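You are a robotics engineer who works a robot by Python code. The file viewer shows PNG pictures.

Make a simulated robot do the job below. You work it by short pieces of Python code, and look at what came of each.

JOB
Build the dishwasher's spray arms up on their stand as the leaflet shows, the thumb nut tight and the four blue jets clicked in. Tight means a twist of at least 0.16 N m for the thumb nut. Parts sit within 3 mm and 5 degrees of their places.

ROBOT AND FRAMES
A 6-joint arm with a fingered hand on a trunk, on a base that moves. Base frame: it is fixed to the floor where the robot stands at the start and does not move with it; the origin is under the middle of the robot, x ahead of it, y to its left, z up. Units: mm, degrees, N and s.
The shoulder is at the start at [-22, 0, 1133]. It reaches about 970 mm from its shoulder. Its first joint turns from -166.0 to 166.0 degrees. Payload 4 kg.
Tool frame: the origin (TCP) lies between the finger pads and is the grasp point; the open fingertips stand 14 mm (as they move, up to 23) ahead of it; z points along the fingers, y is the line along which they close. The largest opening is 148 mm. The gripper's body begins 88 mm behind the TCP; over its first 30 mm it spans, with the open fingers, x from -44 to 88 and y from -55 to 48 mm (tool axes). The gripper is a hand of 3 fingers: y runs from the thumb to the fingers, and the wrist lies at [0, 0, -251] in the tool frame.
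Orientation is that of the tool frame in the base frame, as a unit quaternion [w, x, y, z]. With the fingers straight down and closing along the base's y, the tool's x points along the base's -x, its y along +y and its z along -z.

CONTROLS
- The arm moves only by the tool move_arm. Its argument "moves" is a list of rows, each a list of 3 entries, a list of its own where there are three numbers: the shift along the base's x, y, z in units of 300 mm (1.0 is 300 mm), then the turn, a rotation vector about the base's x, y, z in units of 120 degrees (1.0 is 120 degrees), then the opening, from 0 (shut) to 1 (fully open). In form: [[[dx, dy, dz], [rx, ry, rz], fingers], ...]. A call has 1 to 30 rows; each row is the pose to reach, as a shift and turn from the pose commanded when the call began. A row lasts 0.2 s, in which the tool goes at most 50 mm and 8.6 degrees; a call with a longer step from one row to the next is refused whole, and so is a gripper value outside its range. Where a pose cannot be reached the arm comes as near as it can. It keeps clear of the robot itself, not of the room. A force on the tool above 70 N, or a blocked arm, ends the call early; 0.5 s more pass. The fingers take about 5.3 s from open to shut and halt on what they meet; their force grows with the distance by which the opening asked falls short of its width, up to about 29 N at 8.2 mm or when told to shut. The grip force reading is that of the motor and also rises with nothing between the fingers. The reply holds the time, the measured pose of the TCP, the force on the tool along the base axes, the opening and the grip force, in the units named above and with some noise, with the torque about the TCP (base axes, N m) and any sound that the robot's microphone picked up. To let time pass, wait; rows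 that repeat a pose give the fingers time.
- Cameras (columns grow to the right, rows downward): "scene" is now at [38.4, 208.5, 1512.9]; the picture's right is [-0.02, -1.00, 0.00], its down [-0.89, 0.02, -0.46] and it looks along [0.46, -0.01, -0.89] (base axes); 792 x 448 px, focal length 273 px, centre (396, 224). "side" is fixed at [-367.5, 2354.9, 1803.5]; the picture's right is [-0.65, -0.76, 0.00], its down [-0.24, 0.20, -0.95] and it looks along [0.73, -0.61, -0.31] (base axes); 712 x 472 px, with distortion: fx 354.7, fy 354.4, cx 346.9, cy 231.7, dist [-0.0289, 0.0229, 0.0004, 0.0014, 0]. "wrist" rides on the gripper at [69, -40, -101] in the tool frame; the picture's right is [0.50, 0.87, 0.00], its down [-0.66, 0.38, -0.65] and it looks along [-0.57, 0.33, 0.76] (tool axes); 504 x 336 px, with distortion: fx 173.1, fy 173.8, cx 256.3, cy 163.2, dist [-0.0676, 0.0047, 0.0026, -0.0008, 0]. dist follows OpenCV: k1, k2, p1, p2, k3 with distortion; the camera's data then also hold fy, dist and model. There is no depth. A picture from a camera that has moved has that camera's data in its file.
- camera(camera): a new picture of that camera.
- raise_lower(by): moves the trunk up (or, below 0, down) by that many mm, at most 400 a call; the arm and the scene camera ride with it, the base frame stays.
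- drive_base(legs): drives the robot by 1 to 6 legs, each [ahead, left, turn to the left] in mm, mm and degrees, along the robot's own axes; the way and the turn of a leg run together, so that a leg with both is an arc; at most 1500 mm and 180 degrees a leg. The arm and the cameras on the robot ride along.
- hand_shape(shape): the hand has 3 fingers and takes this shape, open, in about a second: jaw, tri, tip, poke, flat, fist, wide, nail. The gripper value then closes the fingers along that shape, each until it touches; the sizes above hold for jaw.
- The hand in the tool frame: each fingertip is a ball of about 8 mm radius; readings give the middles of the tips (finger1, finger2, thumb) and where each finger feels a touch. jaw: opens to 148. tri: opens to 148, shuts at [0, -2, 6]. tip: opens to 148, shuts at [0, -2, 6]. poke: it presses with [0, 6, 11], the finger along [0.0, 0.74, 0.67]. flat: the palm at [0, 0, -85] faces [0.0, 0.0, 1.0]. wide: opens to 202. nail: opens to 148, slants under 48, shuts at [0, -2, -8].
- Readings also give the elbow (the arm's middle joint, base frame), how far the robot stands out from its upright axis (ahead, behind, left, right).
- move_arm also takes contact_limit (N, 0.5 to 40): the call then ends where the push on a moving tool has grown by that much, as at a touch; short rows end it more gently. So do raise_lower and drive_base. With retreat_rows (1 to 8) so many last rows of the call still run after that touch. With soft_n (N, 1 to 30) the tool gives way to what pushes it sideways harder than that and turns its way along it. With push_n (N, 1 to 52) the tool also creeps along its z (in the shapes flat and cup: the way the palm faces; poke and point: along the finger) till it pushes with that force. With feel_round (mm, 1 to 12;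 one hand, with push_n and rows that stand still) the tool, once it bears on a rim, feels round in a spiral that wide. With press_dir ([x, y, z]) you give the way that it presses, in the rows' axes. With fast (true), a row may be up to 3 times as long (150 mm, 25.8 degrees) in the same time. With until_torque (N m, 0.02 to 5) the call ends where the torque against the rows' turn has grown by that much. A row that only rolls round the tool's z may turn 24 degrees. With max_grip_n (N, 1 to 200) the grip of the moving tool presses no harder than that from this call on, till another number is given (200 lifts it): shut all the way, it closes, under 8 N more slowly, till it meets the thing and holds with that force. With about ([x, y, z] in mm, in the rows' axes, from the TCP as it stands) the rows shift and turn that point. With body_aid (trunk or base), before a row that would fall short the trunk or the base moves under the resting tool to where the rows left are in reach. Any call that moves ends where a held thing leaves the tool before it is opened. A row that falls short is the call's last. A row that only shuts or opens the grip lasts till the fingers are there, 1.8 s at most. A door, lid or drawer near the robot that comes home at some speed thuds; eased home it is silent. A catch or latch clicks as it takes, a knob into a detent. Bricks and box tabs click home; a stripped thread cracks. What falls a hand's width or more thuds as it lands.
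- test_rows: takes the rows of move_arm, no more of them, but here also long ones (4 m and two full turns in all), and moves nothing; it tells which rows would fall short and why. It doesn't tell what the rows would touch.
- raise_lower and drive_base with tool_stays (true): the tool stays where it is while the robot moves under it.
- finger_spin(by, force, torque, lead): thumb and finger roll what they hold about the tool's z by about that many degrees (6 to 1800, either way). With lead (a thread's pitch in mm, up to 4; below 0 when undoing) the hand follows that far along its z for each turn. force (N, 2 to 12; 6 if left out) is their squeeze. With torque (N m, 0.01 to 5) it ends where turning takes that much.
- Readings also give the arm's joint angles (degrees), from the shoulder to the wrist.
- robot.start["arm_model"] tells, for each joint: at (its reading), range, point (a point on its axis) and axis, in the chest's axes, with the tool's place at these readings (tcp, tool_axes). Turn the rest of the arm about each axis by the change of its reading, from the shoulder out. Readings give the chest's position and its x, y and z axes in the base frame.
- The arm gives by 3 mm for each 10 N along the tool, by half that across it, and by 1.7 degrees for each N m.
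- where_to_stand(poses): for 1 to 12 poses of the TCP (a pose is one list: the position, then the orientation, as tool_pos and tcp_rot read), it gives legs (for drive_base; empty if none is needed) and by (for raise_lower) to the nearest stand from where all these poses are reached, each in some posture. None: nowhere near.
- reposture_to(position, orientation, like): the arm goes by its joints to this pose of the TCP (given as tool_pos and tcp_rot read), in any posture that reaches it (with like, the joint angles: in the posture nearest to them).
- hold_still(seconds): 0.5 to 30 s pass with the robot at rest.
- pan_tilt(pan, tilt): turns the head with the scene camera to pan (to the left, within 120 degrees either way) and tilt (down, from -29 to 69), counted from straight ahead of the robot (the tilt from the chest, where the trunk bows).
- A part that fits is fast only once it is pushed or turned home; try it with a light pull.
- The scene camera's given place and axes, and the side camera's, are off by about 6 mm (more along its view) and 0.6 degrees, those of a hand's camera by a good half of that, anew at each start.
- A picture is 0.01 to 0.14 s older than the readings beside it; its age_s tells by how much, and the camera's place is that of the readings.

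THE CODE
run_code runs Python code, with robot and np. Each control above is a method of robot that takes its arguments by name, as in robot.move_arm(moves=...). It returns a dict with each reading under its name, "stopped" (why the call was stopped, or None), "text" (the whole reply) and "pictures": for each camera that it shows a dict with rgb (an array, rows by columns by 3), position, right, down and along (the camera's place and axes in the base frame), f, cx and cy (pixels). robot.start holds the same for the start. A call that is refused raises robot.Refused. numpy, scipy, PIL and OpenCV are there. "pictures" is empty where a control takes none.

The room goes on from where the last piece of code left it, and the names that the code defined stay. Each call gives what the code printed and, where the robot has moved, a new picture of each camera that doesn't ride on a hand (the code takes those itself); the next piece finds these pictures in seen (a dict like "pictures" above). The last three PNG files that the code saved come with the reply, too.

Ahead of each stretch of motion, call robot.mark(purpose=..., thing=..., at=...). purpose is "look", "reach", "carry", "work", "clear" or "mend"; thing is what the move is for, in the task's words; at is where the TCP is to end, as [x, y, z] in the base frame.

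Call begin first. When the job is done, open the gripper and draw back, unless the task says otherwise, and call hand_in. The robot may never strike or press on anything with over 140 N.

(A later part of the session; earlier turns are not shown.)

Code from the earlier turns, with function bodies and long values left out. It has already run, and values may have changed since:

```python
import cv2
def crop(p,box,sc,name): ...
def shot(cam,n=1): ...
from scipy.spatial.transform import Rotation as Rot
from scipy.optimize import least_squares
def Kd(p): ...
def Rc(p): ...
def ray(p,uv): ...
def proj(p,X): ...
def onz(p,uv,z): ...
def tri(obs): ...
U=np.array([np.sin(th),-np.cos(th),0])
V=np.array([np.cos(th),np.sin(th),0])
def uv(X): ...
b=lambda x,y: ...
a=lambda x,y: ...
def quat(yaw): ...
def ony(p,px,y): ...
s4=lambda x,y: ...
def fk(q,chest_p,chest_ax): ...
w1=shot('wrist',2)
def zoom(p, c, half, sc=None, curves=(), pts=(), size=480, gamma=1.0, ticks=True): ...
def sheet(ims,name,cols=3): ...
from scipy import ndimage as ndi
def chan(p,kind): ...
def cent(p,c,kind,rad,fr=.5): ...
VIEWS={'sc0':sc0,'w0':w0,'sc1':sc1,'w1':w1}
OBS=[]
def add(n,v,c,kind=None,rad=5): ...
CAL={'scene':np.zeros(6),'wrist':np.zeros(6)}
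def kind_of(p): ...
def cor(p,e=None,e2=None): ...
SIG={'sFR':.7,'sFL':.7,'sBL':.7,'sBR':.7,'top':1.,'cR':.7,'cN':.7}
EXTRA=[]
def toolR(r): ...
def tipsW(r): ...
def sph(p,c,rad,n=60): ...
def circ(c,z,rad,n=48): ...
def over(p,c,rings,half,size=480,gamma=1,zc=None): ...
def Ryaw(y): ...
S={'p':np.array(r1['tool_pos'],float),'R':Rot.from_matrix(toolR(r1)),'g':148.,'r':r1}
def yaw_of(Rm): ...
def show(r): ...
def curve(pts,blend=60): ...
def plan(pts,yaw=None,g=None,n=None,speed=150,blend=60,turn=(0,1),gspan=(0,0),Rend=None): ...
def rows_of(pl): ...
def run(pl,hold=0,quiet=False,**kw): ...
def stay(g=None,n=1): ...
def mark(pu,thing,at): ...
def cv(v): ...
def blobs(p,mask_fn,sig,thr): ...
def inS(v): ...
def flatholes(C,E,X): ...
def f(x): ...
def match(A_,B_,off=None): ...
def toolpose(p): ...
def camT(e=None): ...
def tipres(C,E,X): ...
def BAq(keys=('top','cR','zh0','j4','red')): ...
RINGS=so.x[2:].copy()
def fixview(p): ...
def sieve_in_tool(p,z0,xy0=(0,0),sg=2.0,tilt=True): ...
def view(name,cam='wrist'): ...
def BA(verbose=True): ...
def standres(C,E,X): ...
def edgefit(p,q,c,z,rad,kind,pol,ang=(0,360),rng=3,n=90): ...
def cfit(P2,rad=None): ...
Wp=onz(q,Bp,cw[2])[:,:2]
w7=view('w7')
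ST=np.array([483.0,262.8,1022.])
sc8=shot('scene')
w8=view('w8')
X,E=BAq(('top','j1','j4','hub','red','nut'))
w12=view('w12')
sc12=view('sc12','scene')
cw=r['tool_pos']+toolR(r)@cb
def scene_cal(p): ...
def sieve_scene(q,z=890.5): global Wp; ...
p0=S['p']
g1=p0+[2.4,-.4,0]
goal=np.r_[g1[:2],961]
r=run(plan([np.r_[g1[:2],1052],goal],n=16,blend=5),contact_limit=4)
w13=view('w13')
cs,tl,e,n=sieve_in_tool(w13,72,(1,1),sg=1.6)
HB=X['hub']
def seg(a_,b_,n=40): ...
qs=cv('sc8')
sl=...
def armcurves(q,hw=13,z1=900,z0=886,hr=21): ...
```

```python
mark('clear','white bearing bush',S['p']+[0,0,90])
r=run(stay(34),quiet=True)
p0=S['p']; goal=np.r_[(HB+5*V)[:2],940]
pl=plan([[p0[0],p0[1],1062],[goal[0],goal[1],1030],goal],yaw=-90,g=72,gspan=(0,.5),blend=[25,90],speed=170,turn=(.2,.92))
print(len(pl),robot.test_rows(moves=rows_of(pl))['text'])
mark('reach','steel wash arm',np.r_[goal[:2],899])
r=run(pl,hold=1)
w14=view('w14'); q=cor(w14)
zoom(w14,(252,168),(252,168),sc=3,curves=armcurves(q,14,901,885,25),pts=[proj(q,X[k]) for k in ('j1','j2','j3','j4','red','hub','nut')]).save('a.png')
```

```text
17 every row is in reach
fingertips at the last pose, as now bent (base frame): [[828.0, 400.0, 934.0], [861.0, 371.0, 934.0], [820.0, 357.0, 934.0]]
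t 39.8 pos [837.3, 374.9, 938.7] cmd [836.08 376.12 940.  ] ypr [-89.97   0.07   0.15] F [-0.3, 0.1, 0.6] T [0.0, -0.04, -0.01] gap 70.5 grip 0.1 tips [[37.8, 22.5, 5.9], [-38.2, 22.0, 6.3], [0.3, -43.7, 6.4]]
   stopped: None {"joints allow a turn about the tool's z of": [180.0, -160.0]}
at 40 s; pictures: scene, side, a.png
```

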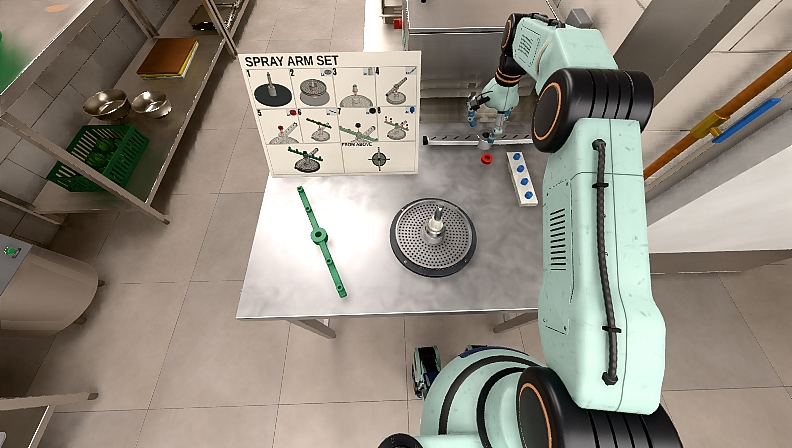

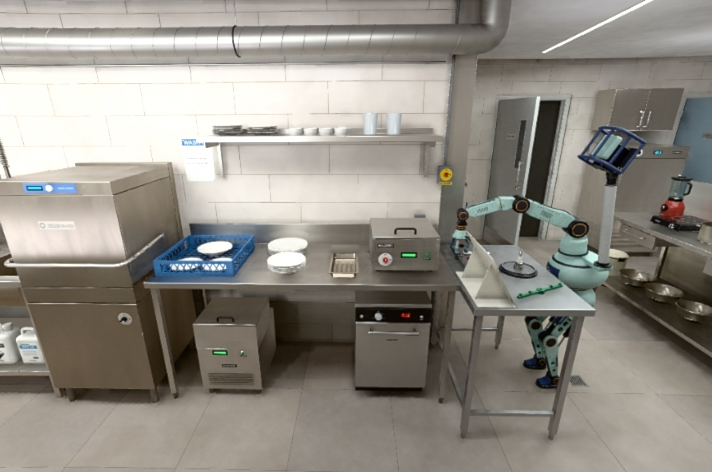

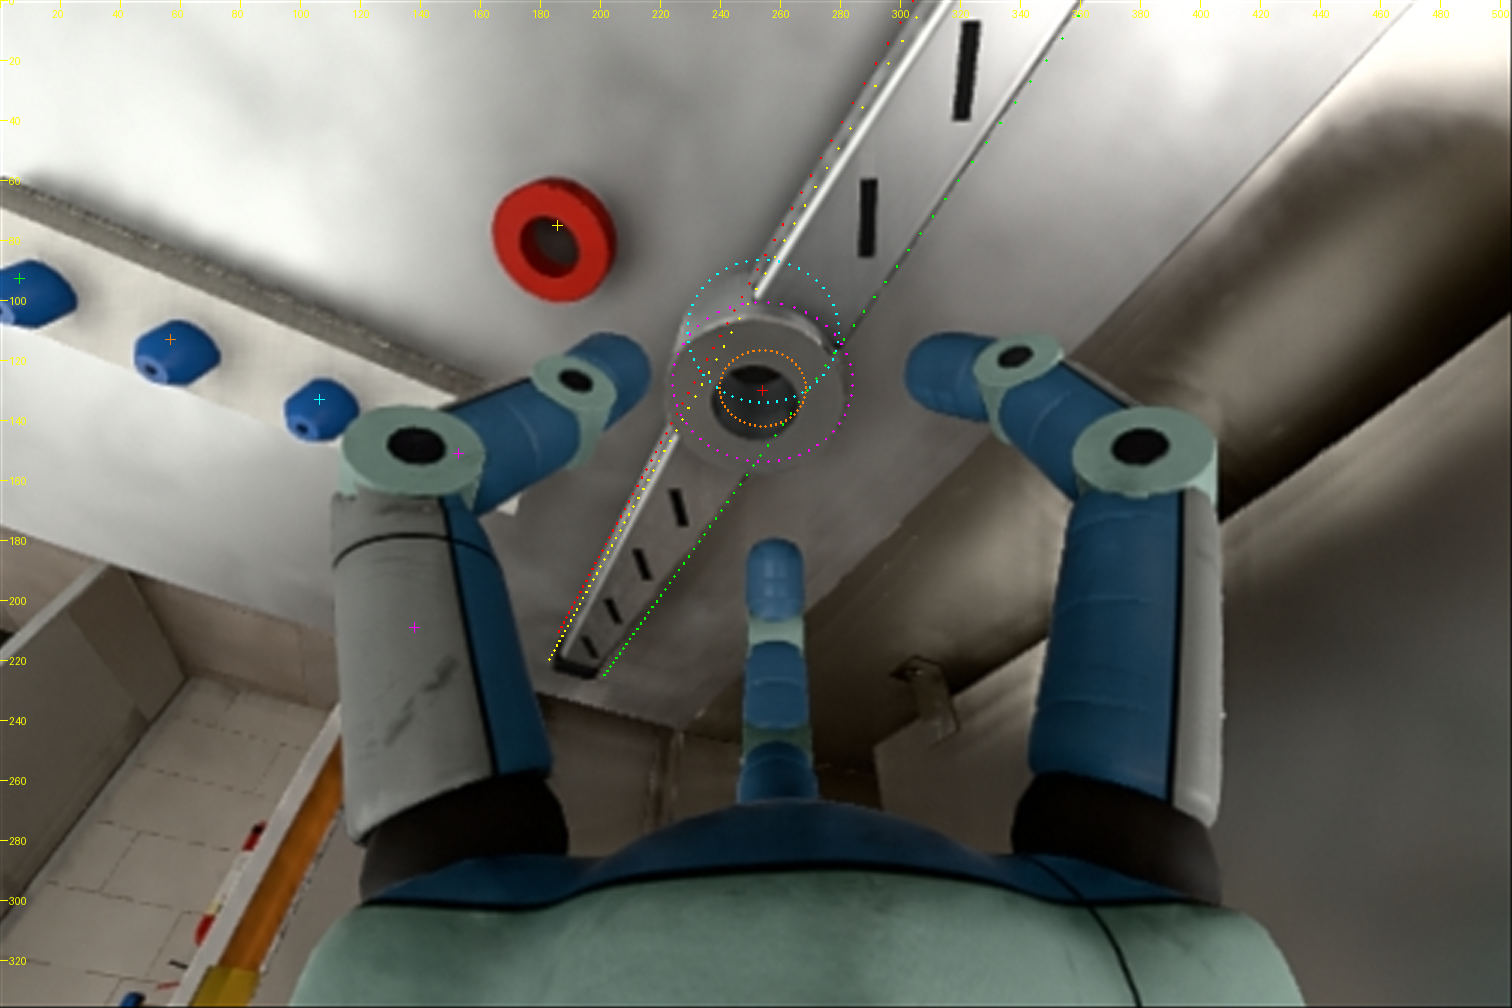

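```python
print('given',toolpose(shot('wrist'))[0],'reading',r['tool_pos'],'fk',fk(r['joint angles'],np.array(r['chest position']),r['chest axes'])[0])
import inspect
WS=[1.3,1.3,1.3,.08,.08,.08]
def BA(verbose=True):
    names=sorted({o[0] for o in OBS}); vs=sorted({o[1] for o in OBS})
    names=[n for n in names if sum(o[0]==n for o in OBS)>1]
    X0=[tri([(cor(VIEWS[v]),c) for m,v,c in OBS if m==n])[0] for n in names]
    def un(x):
        return {'scene':x[:6],'wrist':x[6:12]},{v:x[12+6*i:18+6*i] for i,v in enumerate(vs)},{n:x[12+6*len(vs)+3*i:15+6*len(vs)+3*i] for i,n in enumerate(names)}
    def f(x):
        C,E,X=un(x); res=[C['scene']/[4,4,7,.4,.4,.4],C['wrist']/[2.2,2.2,4,.25,.25,.25]]
        for v in vs:
            kd=kind_of(VIEWS[v])
            res.append(E[v]/(WS if kd=='wrist' else [1.3,1.3,1.3,.1,.1,.1]))
            q=cor(VIEWS[v],C[kd],E[v]); oo=[o for o in OBS if o[1]==v and o[0] in X]
            if oo: res.append(((proj(q,np.array([X[o[0]] for o in oo]))-np.array([o[2] for o in oo]))/np.array([SIG.get(o[0],.3) for o in oo])[:,None]).ravel())
        zj=np.array([X[k][2] for k in ('j1','j2','j3','j4')]); res.append((zj-zj.mean())/.3)
        zs=np.array([X[k][2] for k in ('sFR','sFL','sBL','sBR')]); res.append((zs-zs.mean())/.3)
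        res.append([(X['cR'][2]-X['cN'][2])/.3])
        for g in EXTRA: res.append(g(C,E,X))
        return np.concatenate(res)
    so=least_squares(f,np.r_[CAL['scene'],CAL['wrist'],np.zeros(6*len(vs)),np.ravel(X0)],loss='soft_l1',f_scale=2,max_nfev=25)
    C,E,X=un(so.x); sd=np.sqrt(np.diag(np.linalg.inv(so.jac.T@so.jac))); Cs,_,Xs=un(sd)
    CAL.update(C)
    if verbose:
        print('cost',so.cost,len(so.fun)); print(C,Cs)
        for n in names: print(n,X[n],uv(X[n]),Xs[n])
    return X,E
def hullcent(p,c,kind,rad,fr=.5):
    ch=chan(p,kind); g=np.arange(-rad,rad+.01,.25); xx,yy=np.meshgrid(c[0]+g,c[1]+g)
    v=ndi.map_coordinates(ch,[yy,xx],order=1); rr=np.hypot(xx-c[0],yy-c[1]); bg=np.median(v[(rr>rad*.9)&(rr<=rad)]); pk=np.percentile(v[rr<rad*.7],80)
    m=ndi.binary_fill_holes((v>bg+fr*(pk-bg))&(rr<=rad)); lab,n=ndi.label(m); m=lab==1+np.argmax(np.bincount(lab.ravel())[1:])
    return np.array([xx[m].mean(),yy[m].mean()])
add('red','w14',hullcent(w14,(184.5,80),'red',28)); add('j2','w14',(107,136),'blue',17); add('j3','w14',(58,117),'blue',20); add('hub','w14',hullcent(w14,(251.5,133.7),'dark',19,.4))
print(OBS[-4:])
X,E=BAq(('top','j1','j4','hub','red','nut','cR'))
for v in E: print(v,Rc(VIEWS[v])@E[v][:3],E[v][3:])
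q=cor(w14); HB=onz(q,OBS[-1][2],X['hub'][2]-(Rc(w14)@E['w14'][:3])[2]); print(HB,toolR(r).T@(HB-r['tool_pos']))
zoom(w14,(255,115),(75,75),sc=7,curves=armcurves(q,13,HB[2]-9,HB[2]-25,25)).save('a.png')
```

```text
given [837.54 375.46 940.25] reading [837.3, 374.9, 938.7] fk [836.01 376.68 938.36]
[('red', 'w14', array([184.11,  80.21])), ('j2', 'w14', array([106.43, 136.87])), ('j3', 'w14', array([ 58.16, 117.75])), ('hub', 'w14', array([251.61, 134.05]))]
cost 24.87016214828997 331
{'scene': array([-2.5 , -4.45,  6.54,  0.17,  0.14,  0.36]), 'wrist': array([-2.2 ,  0.15,  2.73,  0.09,  0.14, -0.09])} {'scene': array([2.16, 2.14, 2.07, 0.15, 0.15, 0.15]), 'wrist': array([0.43, 0.42, 0.85, 0.11, 0.12, 0.13])}
cR [ 701.68 -181.73  876.31] [645.94 328.84 876.31] [3.23 1.9  2.75]
hub [833.57 370.69 910.27] [378.68 829.97 910.27] [1.02 1.04 1.3 ]
j1 [842.79 262.44 897.94] [457.32 755.   897.94] [0.94 1.01 1.22]
j4 [753.4  161.48 897.91] [457.26 620.16 897.91] [0.82 0.82 1.18]
nut [946.01 162.65 885.78] [600.75 748.66 885.78] [1.81 1.21 1.65]
red [785.54 322.21 883.98] [374.83 761.84 883.98] [0.91 0.95 1.31]
top [ 484.77  260.78 1020.52] [ 190.27  516.53 1020.52] [0.87 1.1  1.69]
sc0 [0.21 0.4  0.18] [-0.    0.    0.02]
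sc1 [ 0.07  0.   -0.06] [0.01 0.   0.  ]
sc8 [ 0.22  0.09 -0.11] [ 0.    0.01 -0.  ]
w0 [0.03 0.68 0.34] [-0.03  0.02 -0.02]
w1 [-0.28 -0.35  0.89] [ 0.01  0.01 -0.03]
w14 [-2.07  1.39  0.16] [ 0.02 -0.02  0.04]
w2 [ 0.47 -0.51  0.12] [0.02 0.01 0.02]
w5 [ 1.02 -0.97 -1.55] [ 0.01 -0.    0.  ]
w8 [ 0.08 -0.9  -0.15] [ 0.    0.   -0.01]
[835.64 369.3  910.11] [-2.54 -5.33 28.57]
at 40 s; pictures: a.png
```

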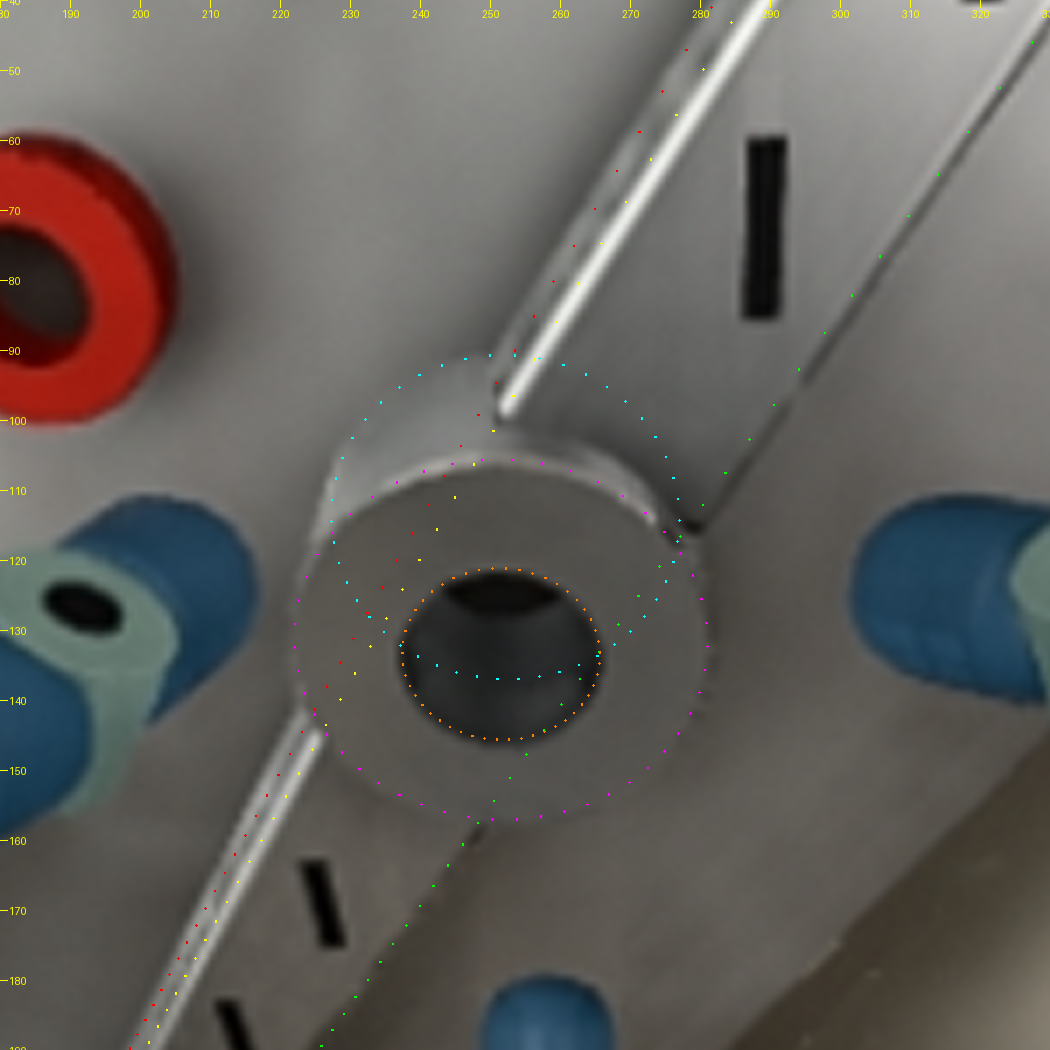

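```python
def fkr(rd): return fk(rd['joint angles'],np.array(rd['chest position']),rd['chest axes'])[0]
for w,z0,sg in ((w7,49,1.8),(w12,171,1.1),(w13,72,1.6)):
    cs=sieve_in_tool(w,z0,(1,1),sg=sg)[0]; rd=w['rd']; print(rd['tool_pos']+toolR(rd)@cs,fkr(rd)+toolR(rd)@cs)
goal=S['p']+(HB-toolR(r)@[1,-4.3,-10.8]-r['tool_pos']); print(goal)
mark('reach','steel wash arm',goal)
r=run(plan([goal],n=5))
w15=view('w15'); q=cor(w15); c=hullcent(w15,proj(q,HB),'dark',24,.4); chk=toolR(r).T@(onz(q,c,HB[2])-r['tool_pos']); print(chk)
if np.linalg.norm(chk[:2]-[1,-4])<3.5:
    r=run(stay(0,2),max_grip_n=25)
w16=view('w16'); q=cor(w16)
sheet([zoom(w,(256,140),(130,130),sc=3,curves=armcurves(cor(w),13,HB[2]-9,HB[2]-25,25)) for w in (w15,w16)],'a.png')
```

```text
[482.64 263.14 892.67] [483.42 263.36 891.37]
[ 577.91  247.38 1034.53] [ 578.05  249.74 1035.13]
[483.21 262.1  891.33] [485.43 262.38 890.82]
[838.   373.11 900.62]
t 41.1 pos [838.6, 372.9, 901.3] cmd [838.   373.11 900.62] ypr [-89.97   0.07   0.15] F [-0.8, -0.4, -0.7] T [0.0, -0.02, 0.0] gap 70.5 grip 0.1 tips [[37.8, 22.5, 5.9], [-38.2, 22.0, 6.3], [0.3, -43.7, 6.4]]
   stopped: None {"joints allow a turn about the tool's z of": [180.0, -160.0]}
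[ 0.14 -3.85 -8.82]
t 42.8 pos [838.2, 372.9, 901.3] cmd [838.   373.11 900.62] ypr [-89.97   0.07   0.15] F [1.5, 0.4, 0.4] T [-0.02, 0.01, 0.03] gap 49.5 grip 25.0 tips [[21.4, 18.0, 3.9], [-20.1, 15.4, 2.8], [0.0, -34.0, 6.9]]
   stopped: None {'mean force': [-0.16, 0.0, 0.11], 'touch': [[19.6, 12.8, 4.4], [-18.9, 10.6, 3.4], [0.3, -30.3, 6.1]], "joints allow a turn about the tool's z of": [180.0, -160.0]}
at 43 s; pictures: scene, side, a.png
```

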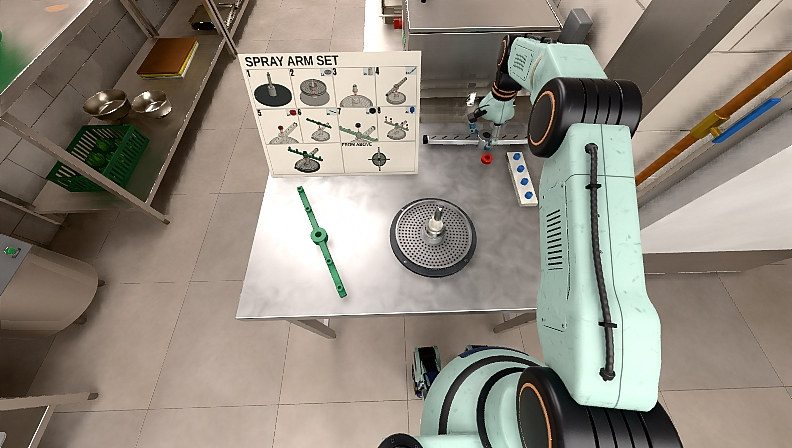

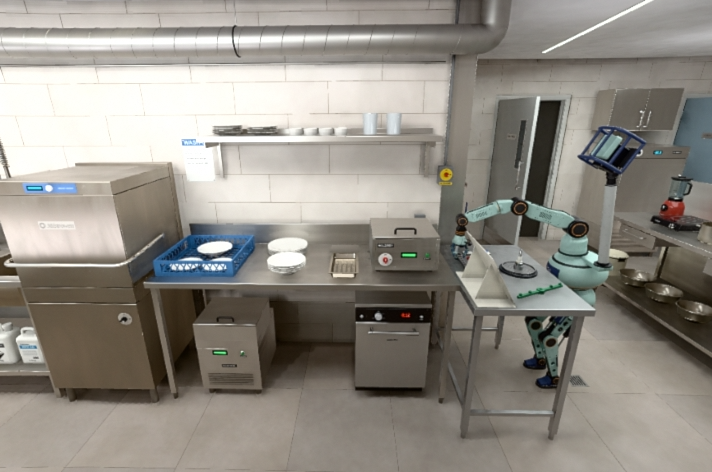

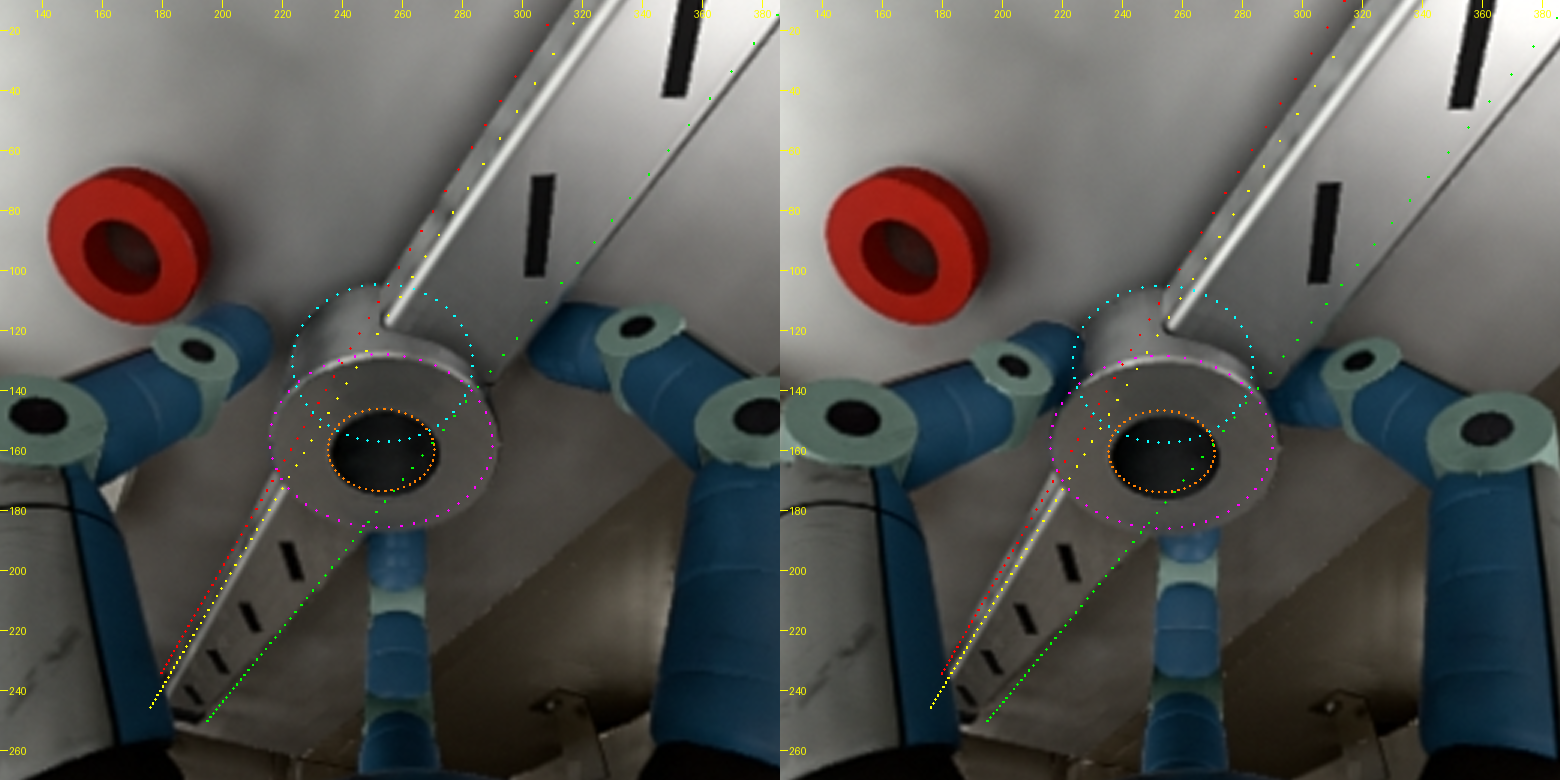

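```python
def sieve_in_tool(p,z0,xy0=(0,0),sg=2.0):
    q=camT()
    def mk(o):
        rr=np.linalg.norm(onz(q,o,z0)[:,:2]-xy0,axis=1); return (rr>33)&(rr<80)
    Bp=blobs(p,mk,sg,12); D=ray(q,Bp)
    def g(x):
        n=np.array([x[3],x[4],1.]); n/=np.linalg.norm(n); t=((x[:3]-q['position'])@n)/(D@n)
        rr=np.linalg.norm(q['position']+D*t[:,None]-x[:3],axis=1); return rr-RINGS[0]-RINGS[1]*np.clip(np.round((rr-RINGS[0])/RINGS[1]),0,6)
    c0=np.array([xy0[0],xy0[1],z0,0,0]); w_=np.array([7,7,8,.05,.05])
    best=min((least_squares(g,c0+[dx,dy,dz,0,0],loss='cauchy',f_scale=.3,bounds=(c0-w_,c0+w_)) for dx in(-2.5,0,2.5) for dy in (-2.5,0,2.5) for dz in (-3,0,3)),key=lambda s_:s_.cost)
    return best.x[:3],np.degrees(best.x[3:]),np.median(np.abs(best.fun)),len(Bp)
def leafdist(Pw):
    Q=np.c_[Pw@U,Pw@V,Pw[:,2]]; n=np.array([0,-260,168.]); n/=np.linalg.norm(n)
    d=np.c_[(Q-[0,712,876])@n,Q[:,0]-170,-270-Q[:,0],Q[:,2]-1140]; return np.linalg.norm(np.maximum(d,0),axis=1)
def barclear(pl,half,below):
    out=[]
    for p_,rv,g in pl:
        R_=Rot.from_rotvec(rv,degrees=True)*S['R']; Pw=p_+R_.apply(np.c_[np.linspace(-half,half,39),np.zeros(39),np.full(39,below)])
        ds=np.hypot(np.linalg.norm(Pw[:,:2]-ST[:2],axis=1),np.maximum(Pw[:,2]-1022,0)).min()
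        out.append((leafdist(Pw).min(),ds,(Pw@V).max(),(Pw@V).min(),p_[2]))
    return np.array(out).round(0)
ch=onz(camT(),hullcent(w16,(254.5,161.5),'dark',24,.4),-9); print(ch)
STH=np.array([485.3,260.8,1022])
yw=0.5
goal=np.r_[STH[:2]-Ryaw(yw).apply(ch)[:2],1058]
p0=S['p']
pl=plan([[p0[0],p0[1],1060],np.r_[(310*U+640*V)[:2],1085],[goal[0],goal[1],1085],goal],yaw=yw,blend=[100,100,25],speed=130,turn=(.2,.88))
print(barclear(pl,192,26).T)
print(len(pl),robot.test_rows(moves=rows_of(pl))['text'])
```

```text
[-0.75 -3.36 -9.  ]
[[  18.   18.   18.   18.   18.   18.   18.   17.   14.   16.   53.   93.  129.  160.  183.  196.  196.  184.  161.  130.  104.   91.   91.   95.   98.   96.
    92.   90.   89.]
 [ 318.  318.  318.  318.  318.  318.  317.  314.  299.  270.  232.  189.  144.   99.   58.   34.   46.   62.   69.   69.   62.   53.   45.   39.   32.   23.
    16.   12.   10.]
 [ 835.  835.  835.  835.  835.  835.  834.  831.  831.  832.  833.  832.  831.  829.  827.  823.  816.  806.  793.  778.  762.  747.  734.  722.  713.  709.
   708.  708.  708.]
 [ 835.  835.  835.  835.  835.  835.  834.  831.  816.  787.  748.  705.  658.  612.  567.  525.  487.  453.  425.  400.  380.  363.  350.  338.  329.  325.
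   324.  324.  324.]
 [ 902.  907.  914.  924.  938.  954.  973.  995. 1019. 1040. 1056. 1066. 1071. 1075. 1077. 1080. 1082. 1083. 1084. 1085. 1085. 1085. 1085. 1085. 1080. 1071.
  1064. 1059. 1058.]]
29 every row is in reach
fingertips at the last pose, as now bent (base frame): [[455.0, 257.0, 1054.0], [483.0, 288.0, 1055.0], [508.0, 240.0, 1052.0]]
at 43 s; pictures: scene, side
```

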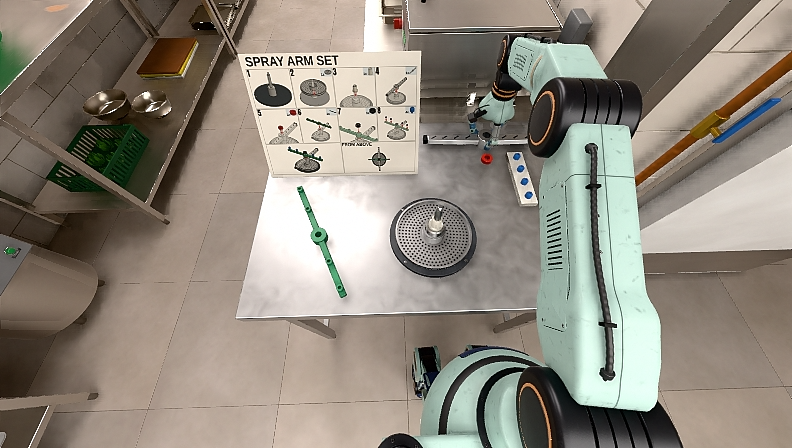

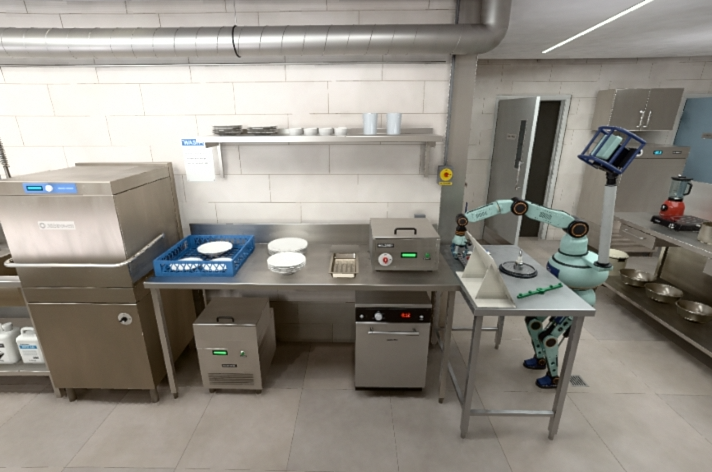

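```python
pl=plan([np.r_[(p0+22*U)[:2],1060],np.r_[(325*U+640*V)[:2],1085],[goal[0],goal[1],1085],goal],yaw=yw,blend=[100,100,25],speed=135,turn=(.2,.88))
print(barclear(pl,192,26).T[:2])
mark('carry','steel wash arm',np.r_[goal[:2],966])
r=run(pl,hold=2)
w17=view('w17'); sc17=view('sc17','scene'); q=cor(w17)
ch=onz(camT(),hullcent(w17,(254.5,161.5),'dark',24,.4),-9); cw=r['tool_pos']+toolR(r)@ch; print(ch,cw)
cs,tl,e,n=sieve_in_tool(w17,r['tool_pos'][2]-890.5,(0,-3),sg=1.1); print(cs,tl,e,n,r['tool_pos']+toolR(r)@cs)
zoom(w17,(252,168),(252,168),sc=3,curves=[proj(q,circ(cw,cw[2],12)),proj(q,circ(cw,cw[2]-35,25))]).save('a.png')
zoom(sc17,(440,215),(70,90),sc=6).save('b.png')
```

```text
[[ 19.  19.  20.  22.  24.  26.  28.  30.  30.  32.  62. 102. 139. 171. 195. 208. 208. 195. 169. 136. 109.  94.  92.  96.  98.  96.  92.  90.  89.]
 [318. 318. 318. 318. 318. 318. 318. 314. 299. 268. 229. 185. 139.  95.  56.  39.  55.  70.  77.  75.  66.  56.  46.  40.  33.  23.  16.  12.  10.]]
Traceback (most recent call last):
  File "code38", line 5, in <module>
    r=run(pl,hold=2)
  File "code11", line 41, in run
    r=robot.move_arm(moves=rows_of(pl),**kw)
Refused: the rows must be a list of 1 to 30 entries
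at 43 s; pictures: none, as the robot has not moved
```

```python
r=run(pl,hold=1)
w17=view('w17'); sc17=view('sc17','scene'); q=cor(w17)
ch=onz(camT(),hullcent(w17,(254.5,161.5),'dark',24,.4),-9); cw=r['tool_pos']+toolR(r)@ch; print(ch,cw)
cs,tl,e,n=sieve_in_tool(w17,r['tool_pos'][2]-890.5,(0,-3),sg=1.1); print(cs,tl,e,n,r['tool_pos']+toolR(r)@cs)
zoom(w17,(252,168),(252,168),sc=3,curves=[proj(q,circ(cw,cw[2],12)),proj(q,circ(cw,cw[2]-35,25))]).save('a.png')
zoom(sc17,(440,215),(70,90),sc=6).save('b.png')
```

```text
t 49.0 pos [482.3, 262.8, 1058.1] cmd [ 482.27  262.44 1058.  ] ypr [ 0.27  0.11 -0.3 ] F [0.3, 0.0, -3.3] T [-0.01, 0.02, 0.02] gap 50.0 grip 24.9 tips [[22.8, 14.5, 3.4], [-21.3, 13.0, 3.3], [0.1, -37.0, 6.2]]
   stopped: None {'touch': [[20.6, 10.2, 4.2], [-19.6, 8.1, 3.9], [-0.2, -32.3, 6.6]], "joints allow a turn about the tool's z of": [240.0, -100.0]}
[-0.95 -5.94 -9.  ] [ 487.42  259.65 1067.11]
[ -2.02  -1.3  166.81] [-0.38  0.11] 0.05399372130695568 140 [484.28 262.58 891.28]
at 49 s; pictures: scene, side, a.png, b.png
```

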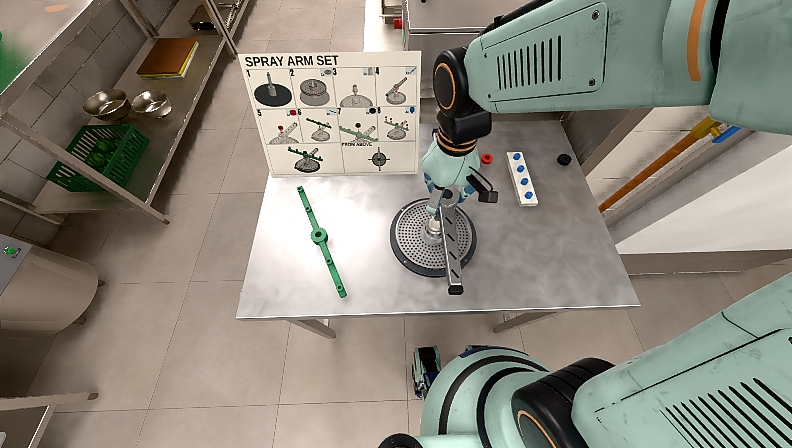

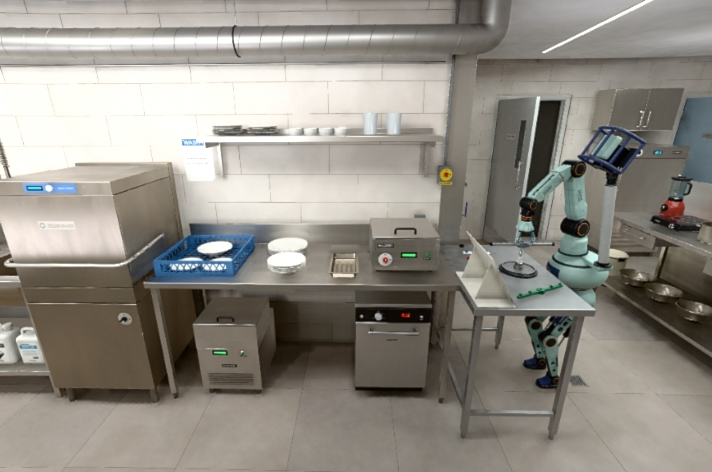

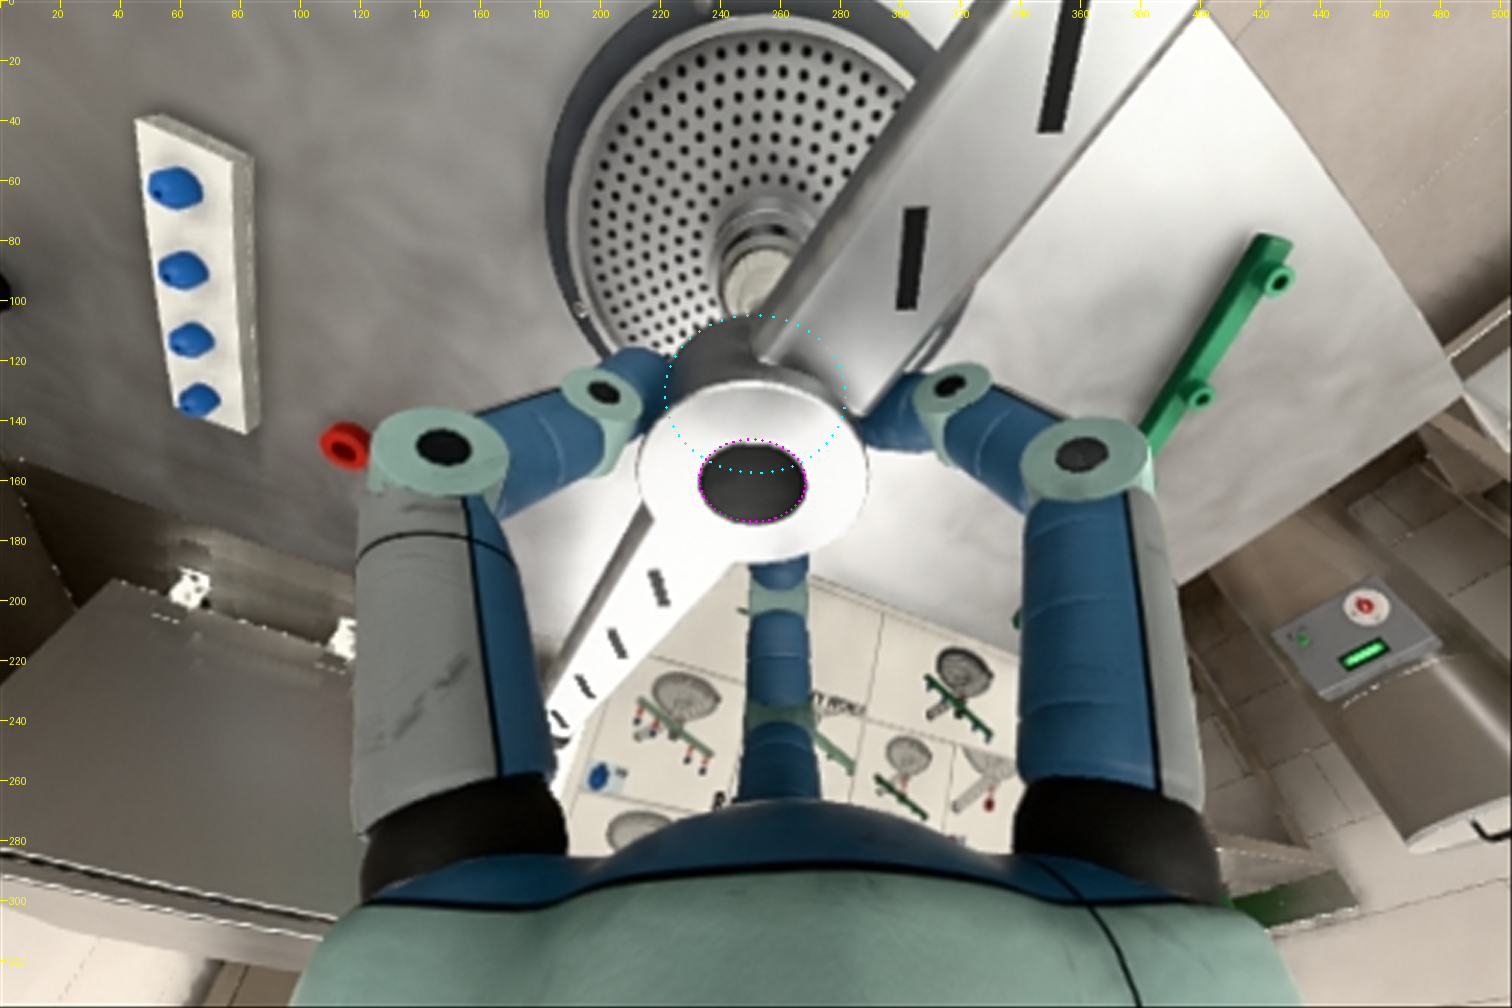

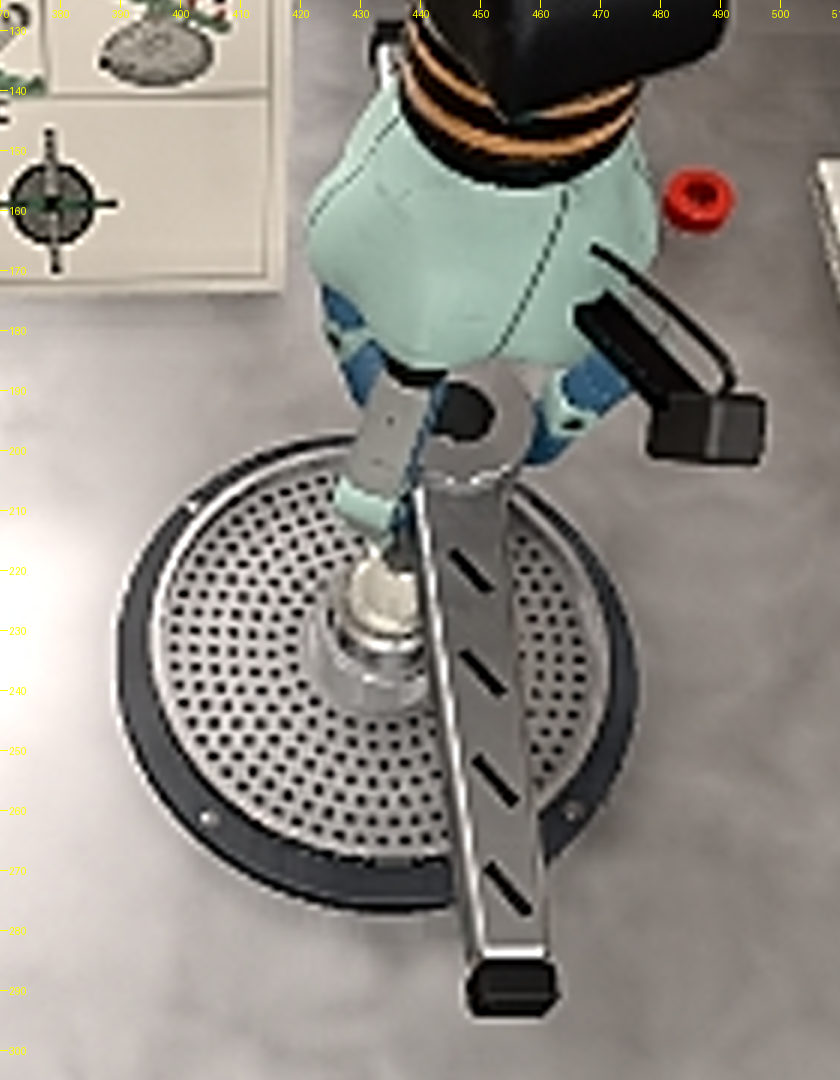

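```python
def slots(w):
    return np.array([onz(camT(),hullcent(w,c,'dark',rad,.5) if rad>12 else cent(w,c,'dark',rad),0) for c,rad in [((303,86),20),((219.5,195.5),8),((205.7,214),6.5),((194.7,228.5),5)]])
sl=np.array([onz(camT(),c,0) for c in [(303.3,85.7),(219.5,195.5),(205.7,214.3),(194.7,228.5)]]); print(sl)
qs=scene_cal(sc17); s2=np.array([uv(onz(qs,c,1058)) for c in [(448.3,220),(450.2,237),(452.3,255),(454.3,273.2)]]); print(s2,uv(onz(qs,(446.6,193.3),1067)),uv(np.r_[sieve_scene(qs)[:2],0]))
print(np.degrees(np.polyfit(sl[:,0],sl[:,1],1)[0]),np.degrees(np.polyfit(s2[:,1],s2[:,0],1)[0]))
p0=S['p']; g1=p0+[-3.1,2.9,0]
goal=np.r_[g1[:2],1003]
r=run(plan([np.r_[g1[:2],1050],goal],n=8,blend=5),contact_limit=4)
w18=view('w18'); q=cor(w18)
ch=onz(camT(),(250.7,161),-9); cw=r['tool_pos']+toolR(r)@ch; print(ch,cw)
cs,tl,e,n=sieve_in_tool(w18,r['tool_pos'][2]-890.5,(0,-5),sg=1.3); print(cs,tl,e,n,r['tool_pos']+toolR(r)@cs)
sw=r['tool_pos']+toolR(r)@cs
zoom(w18,(252,150),60,size=900,curves=[proj(q,circ(cw,cw[2],12)),proj(q,circ(cw,cw[2]-35,25)),proj(q,circ(sw,1011,6.5)),proj(q,circ(sw,1020.5,3))]).save('a.png')
```

```text
[[  54.39   -3.76    0.  ]
 [ -57.13   -7.35    0.  ]
 [ -92.63   -8.14    0.  ]
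 [-127.07   -9.48    0.  ]]
[[ 195.6   462.84 1058.  ]
 [ 194.81  427.5  1058.  ]
 [ 194.18  392.47 1058.  ]
 [ 193.37  359.32 1058.  ]] [ 197.32  517.19 1067.  ] [190.92 517.11   0.  ]
1.7773312846143166 1.2111785486997149
t 51.8 pos [477.7, 264.7, 1002.4] cmd [ 479.17  265.34 1003.  ] ypr [ 0.27  0.11 -0.3 ] F [0.4, -0.3, -4.0] T [0.02, 0.04, -0.04] gap 50.8 grip 24.7 tips [[22.8, 14.5, 3.4], [-21.3, 13.0, 3.3], [0.1, -37.0, 6.2]]
   stopped: None {'touch': [[21.0, 9.9, 3.6], [-19.8, 8.0, 3.7], [0.8, -31.6, 5.7]], "joints allow a turn about the tool's z of": [240.0, -100.0]}
[-0.94 -6.07 -9.  ] [ 482.9   261.45 1011.41]
[ -1.69  -5.87 111.46] [-0.76  0.61] 0.05987792923231794 134 [483.01 261.51 890.94]
at 52 s; pictures: scene, side, a.png
```

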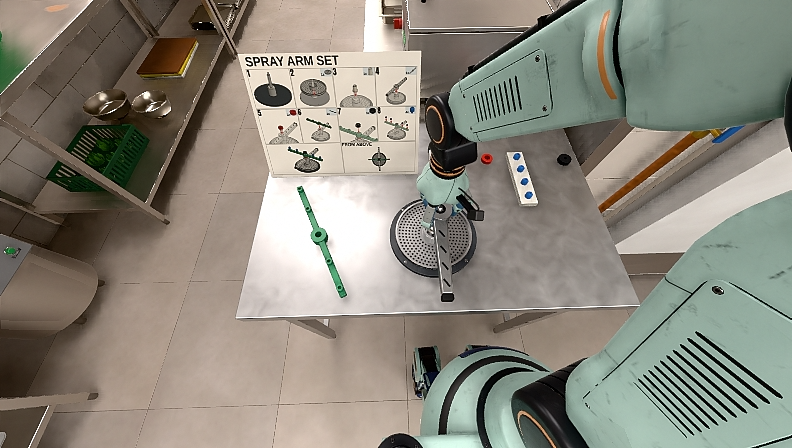

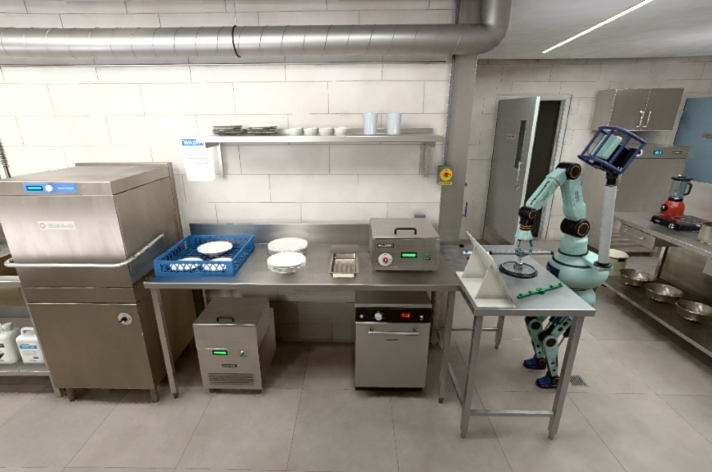

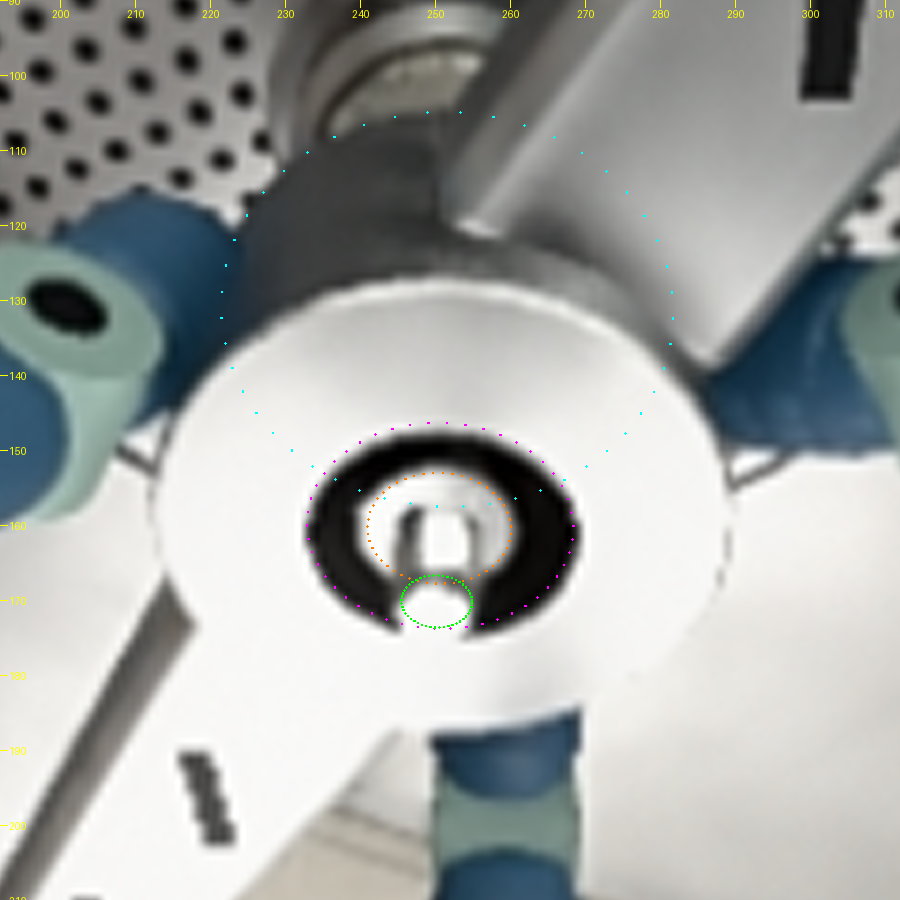

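```python
p0=S['p']; goal=np.r_[p0[:2]+[.3,0],962]
mark('carry','steel wash arm',goal)
r=run(plan([goal],n=9,yaw=1.8,turn=(0,.5)),contact_limit=7)
w19=view('w19'); q=cor(w19)
cs,tl,e,n=sieve_in_tool(w19,r['tool_pos'][2]-890.5,(0,-5),sg=1.5); print(cs,tl,e,n,r['tool_pos']+toolR(r)@cs)
zoom(w19,(252,160),85,size=900).save('a.png')
```

```text
t 54.0 pos [481.3, 265.0, 964.5] cmd [479.47 265.34 962.  ] ypr [ 1.55 -0.05 -0.1 ] F [0.9, 1.6, 2.5] T [0.05, -0.04, 0.02] gap 51.3 grip 24.8 tips [[22.8, 14.5, 3.4], [-21.3, 13.0, 3.3], [0.1, -37.0, 6.2]]
   stopped: None {'touch': [[21.0, 10.4, 4.4], [-20.8, 8.5, 3.7], [-0.3, -32.4, 5.4]], "joints allow a turn about the tool's z of": [240.0, -100.0]}
[-1.05 -5.01 73.06] [-0.57  0.37] 0.06279282780407058 123 [485.88 262.46 891.45]
at 54 s; pictures: scene, side, a.png
```

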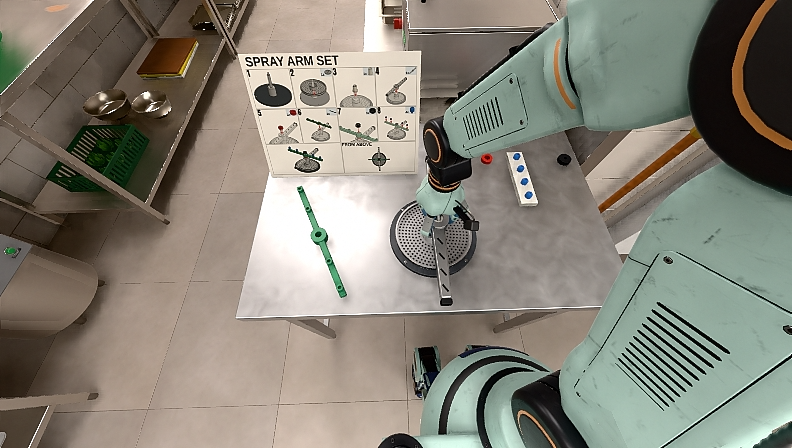

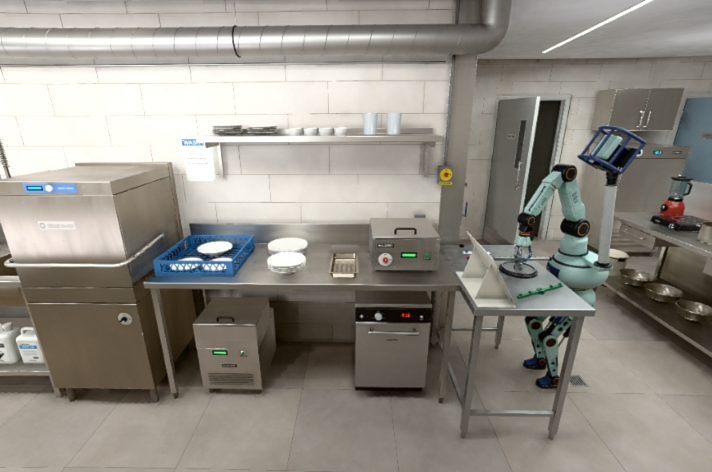

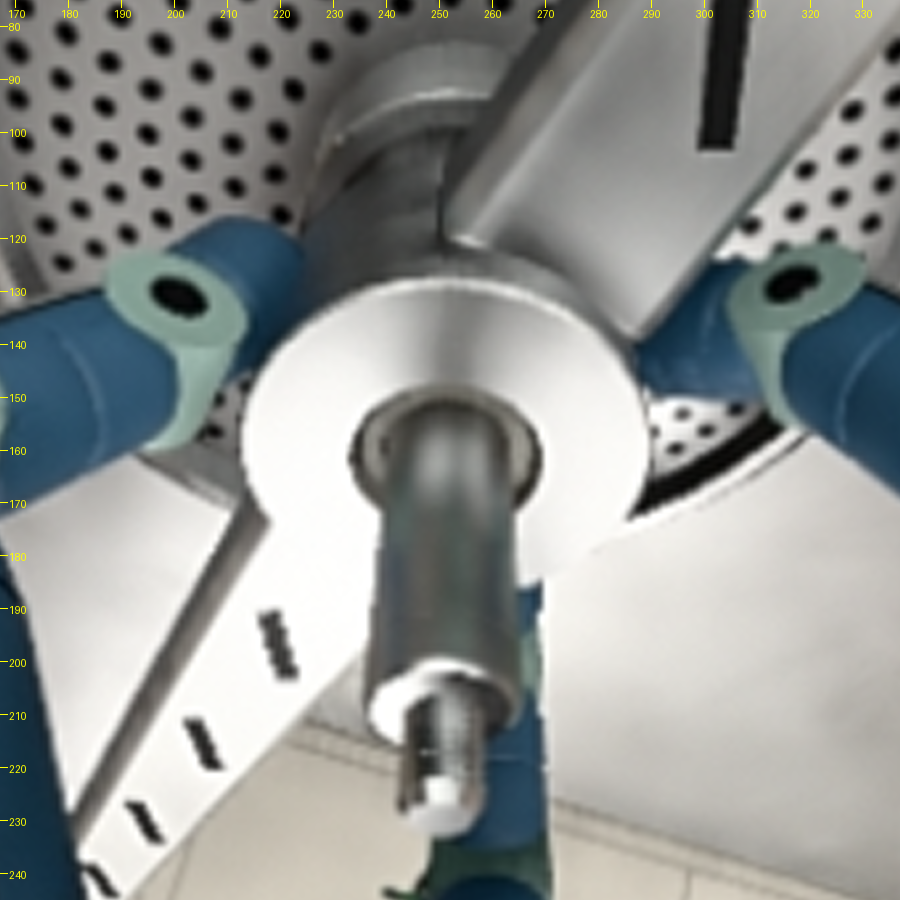

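```python
mark('clear','steel wash arm',S['p']+[0,0,90])
r=run(stay(73))
w20=view('w20')
RD=X['red'].copy()
p0=S['p']; goal=np.r_[RD[:2],922]
pl=plan([[p0[0]+1.5,p0[1]-1.5,1062],[goal[0],goal[1],1030],goal],yaw=-10,g=48,gspan=(.35,.75),blend=[25,90],speed=170,turn=(.25,.92))
print(len(pl),robot.test_rows(moves=rows_of(pl))['text'])
mark('reach','red spacer ring',np.r_[goal[:2],891])
r=run(pl,hold=1)
w21=view('w21'); sc21=view('sc21','scene'); q=cor(w21)
def redc(q,c,zt=890.5,zb=877): return [proj(q,circ(c,z,rad)) for z,rad in [(zt,16),(zt,8),(zb,16),(zb,8)]]
sheet([zoom(w21,proj(q,RD),35,size=600,curves=redc(q,RD)),zoom(w14,proj(cv('w14'),RD),35,size=600,curves=redc(cv('w14'),RD))],'a.png')
zoom(sc21,(440,230),(70,90),sc=6).save('b.png')
```

```text
t 55.6 pos [481.3, 265.0, 964.8] cmd [479.47 265.34 962.  ] ypr [ 1.55  0.06 -0.15] F [1.3, -0.2, 0.3] T [-0.01, -0.01, 0.0] gap 74.0 grip 0.1 tips [[39.1, 23.0, 5.6], [-38.8, 21.2, 4.9], [0.4, -45.3, 5.9]]
   stopped: None {'mean force': [-0.2, 0.19, -0.37], "joints allow a turn about the tool's z of": [240.0, -100.0]}
15 every row is in reach
fingertips at the last pose, as now bent (base frame): [[741.0, 316.0, 916.0], [802.0, 363.0, 916.0], [814.0, 287.0, 916.0]]
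t 58.9 pos [785.7, 321.8, 920.6] cmd [785.54 322.21 922.  ] ypr [-9.86  0.15  0.07] F [-0.2, 0.2, -0.6] T [-0.03, -0.02, 0.0] gap 46.2 grip 0.2 tips [[26.6, 16.4, 5.6], [-26.3, 16.1, 6.1], [0.2, -31.5, 5.9]]
   stopped: None {"joints allow a turn about the tool's z of": [260.0, -80.0]}
at 59 s; pictures: scene, side, a.png, b.png
```

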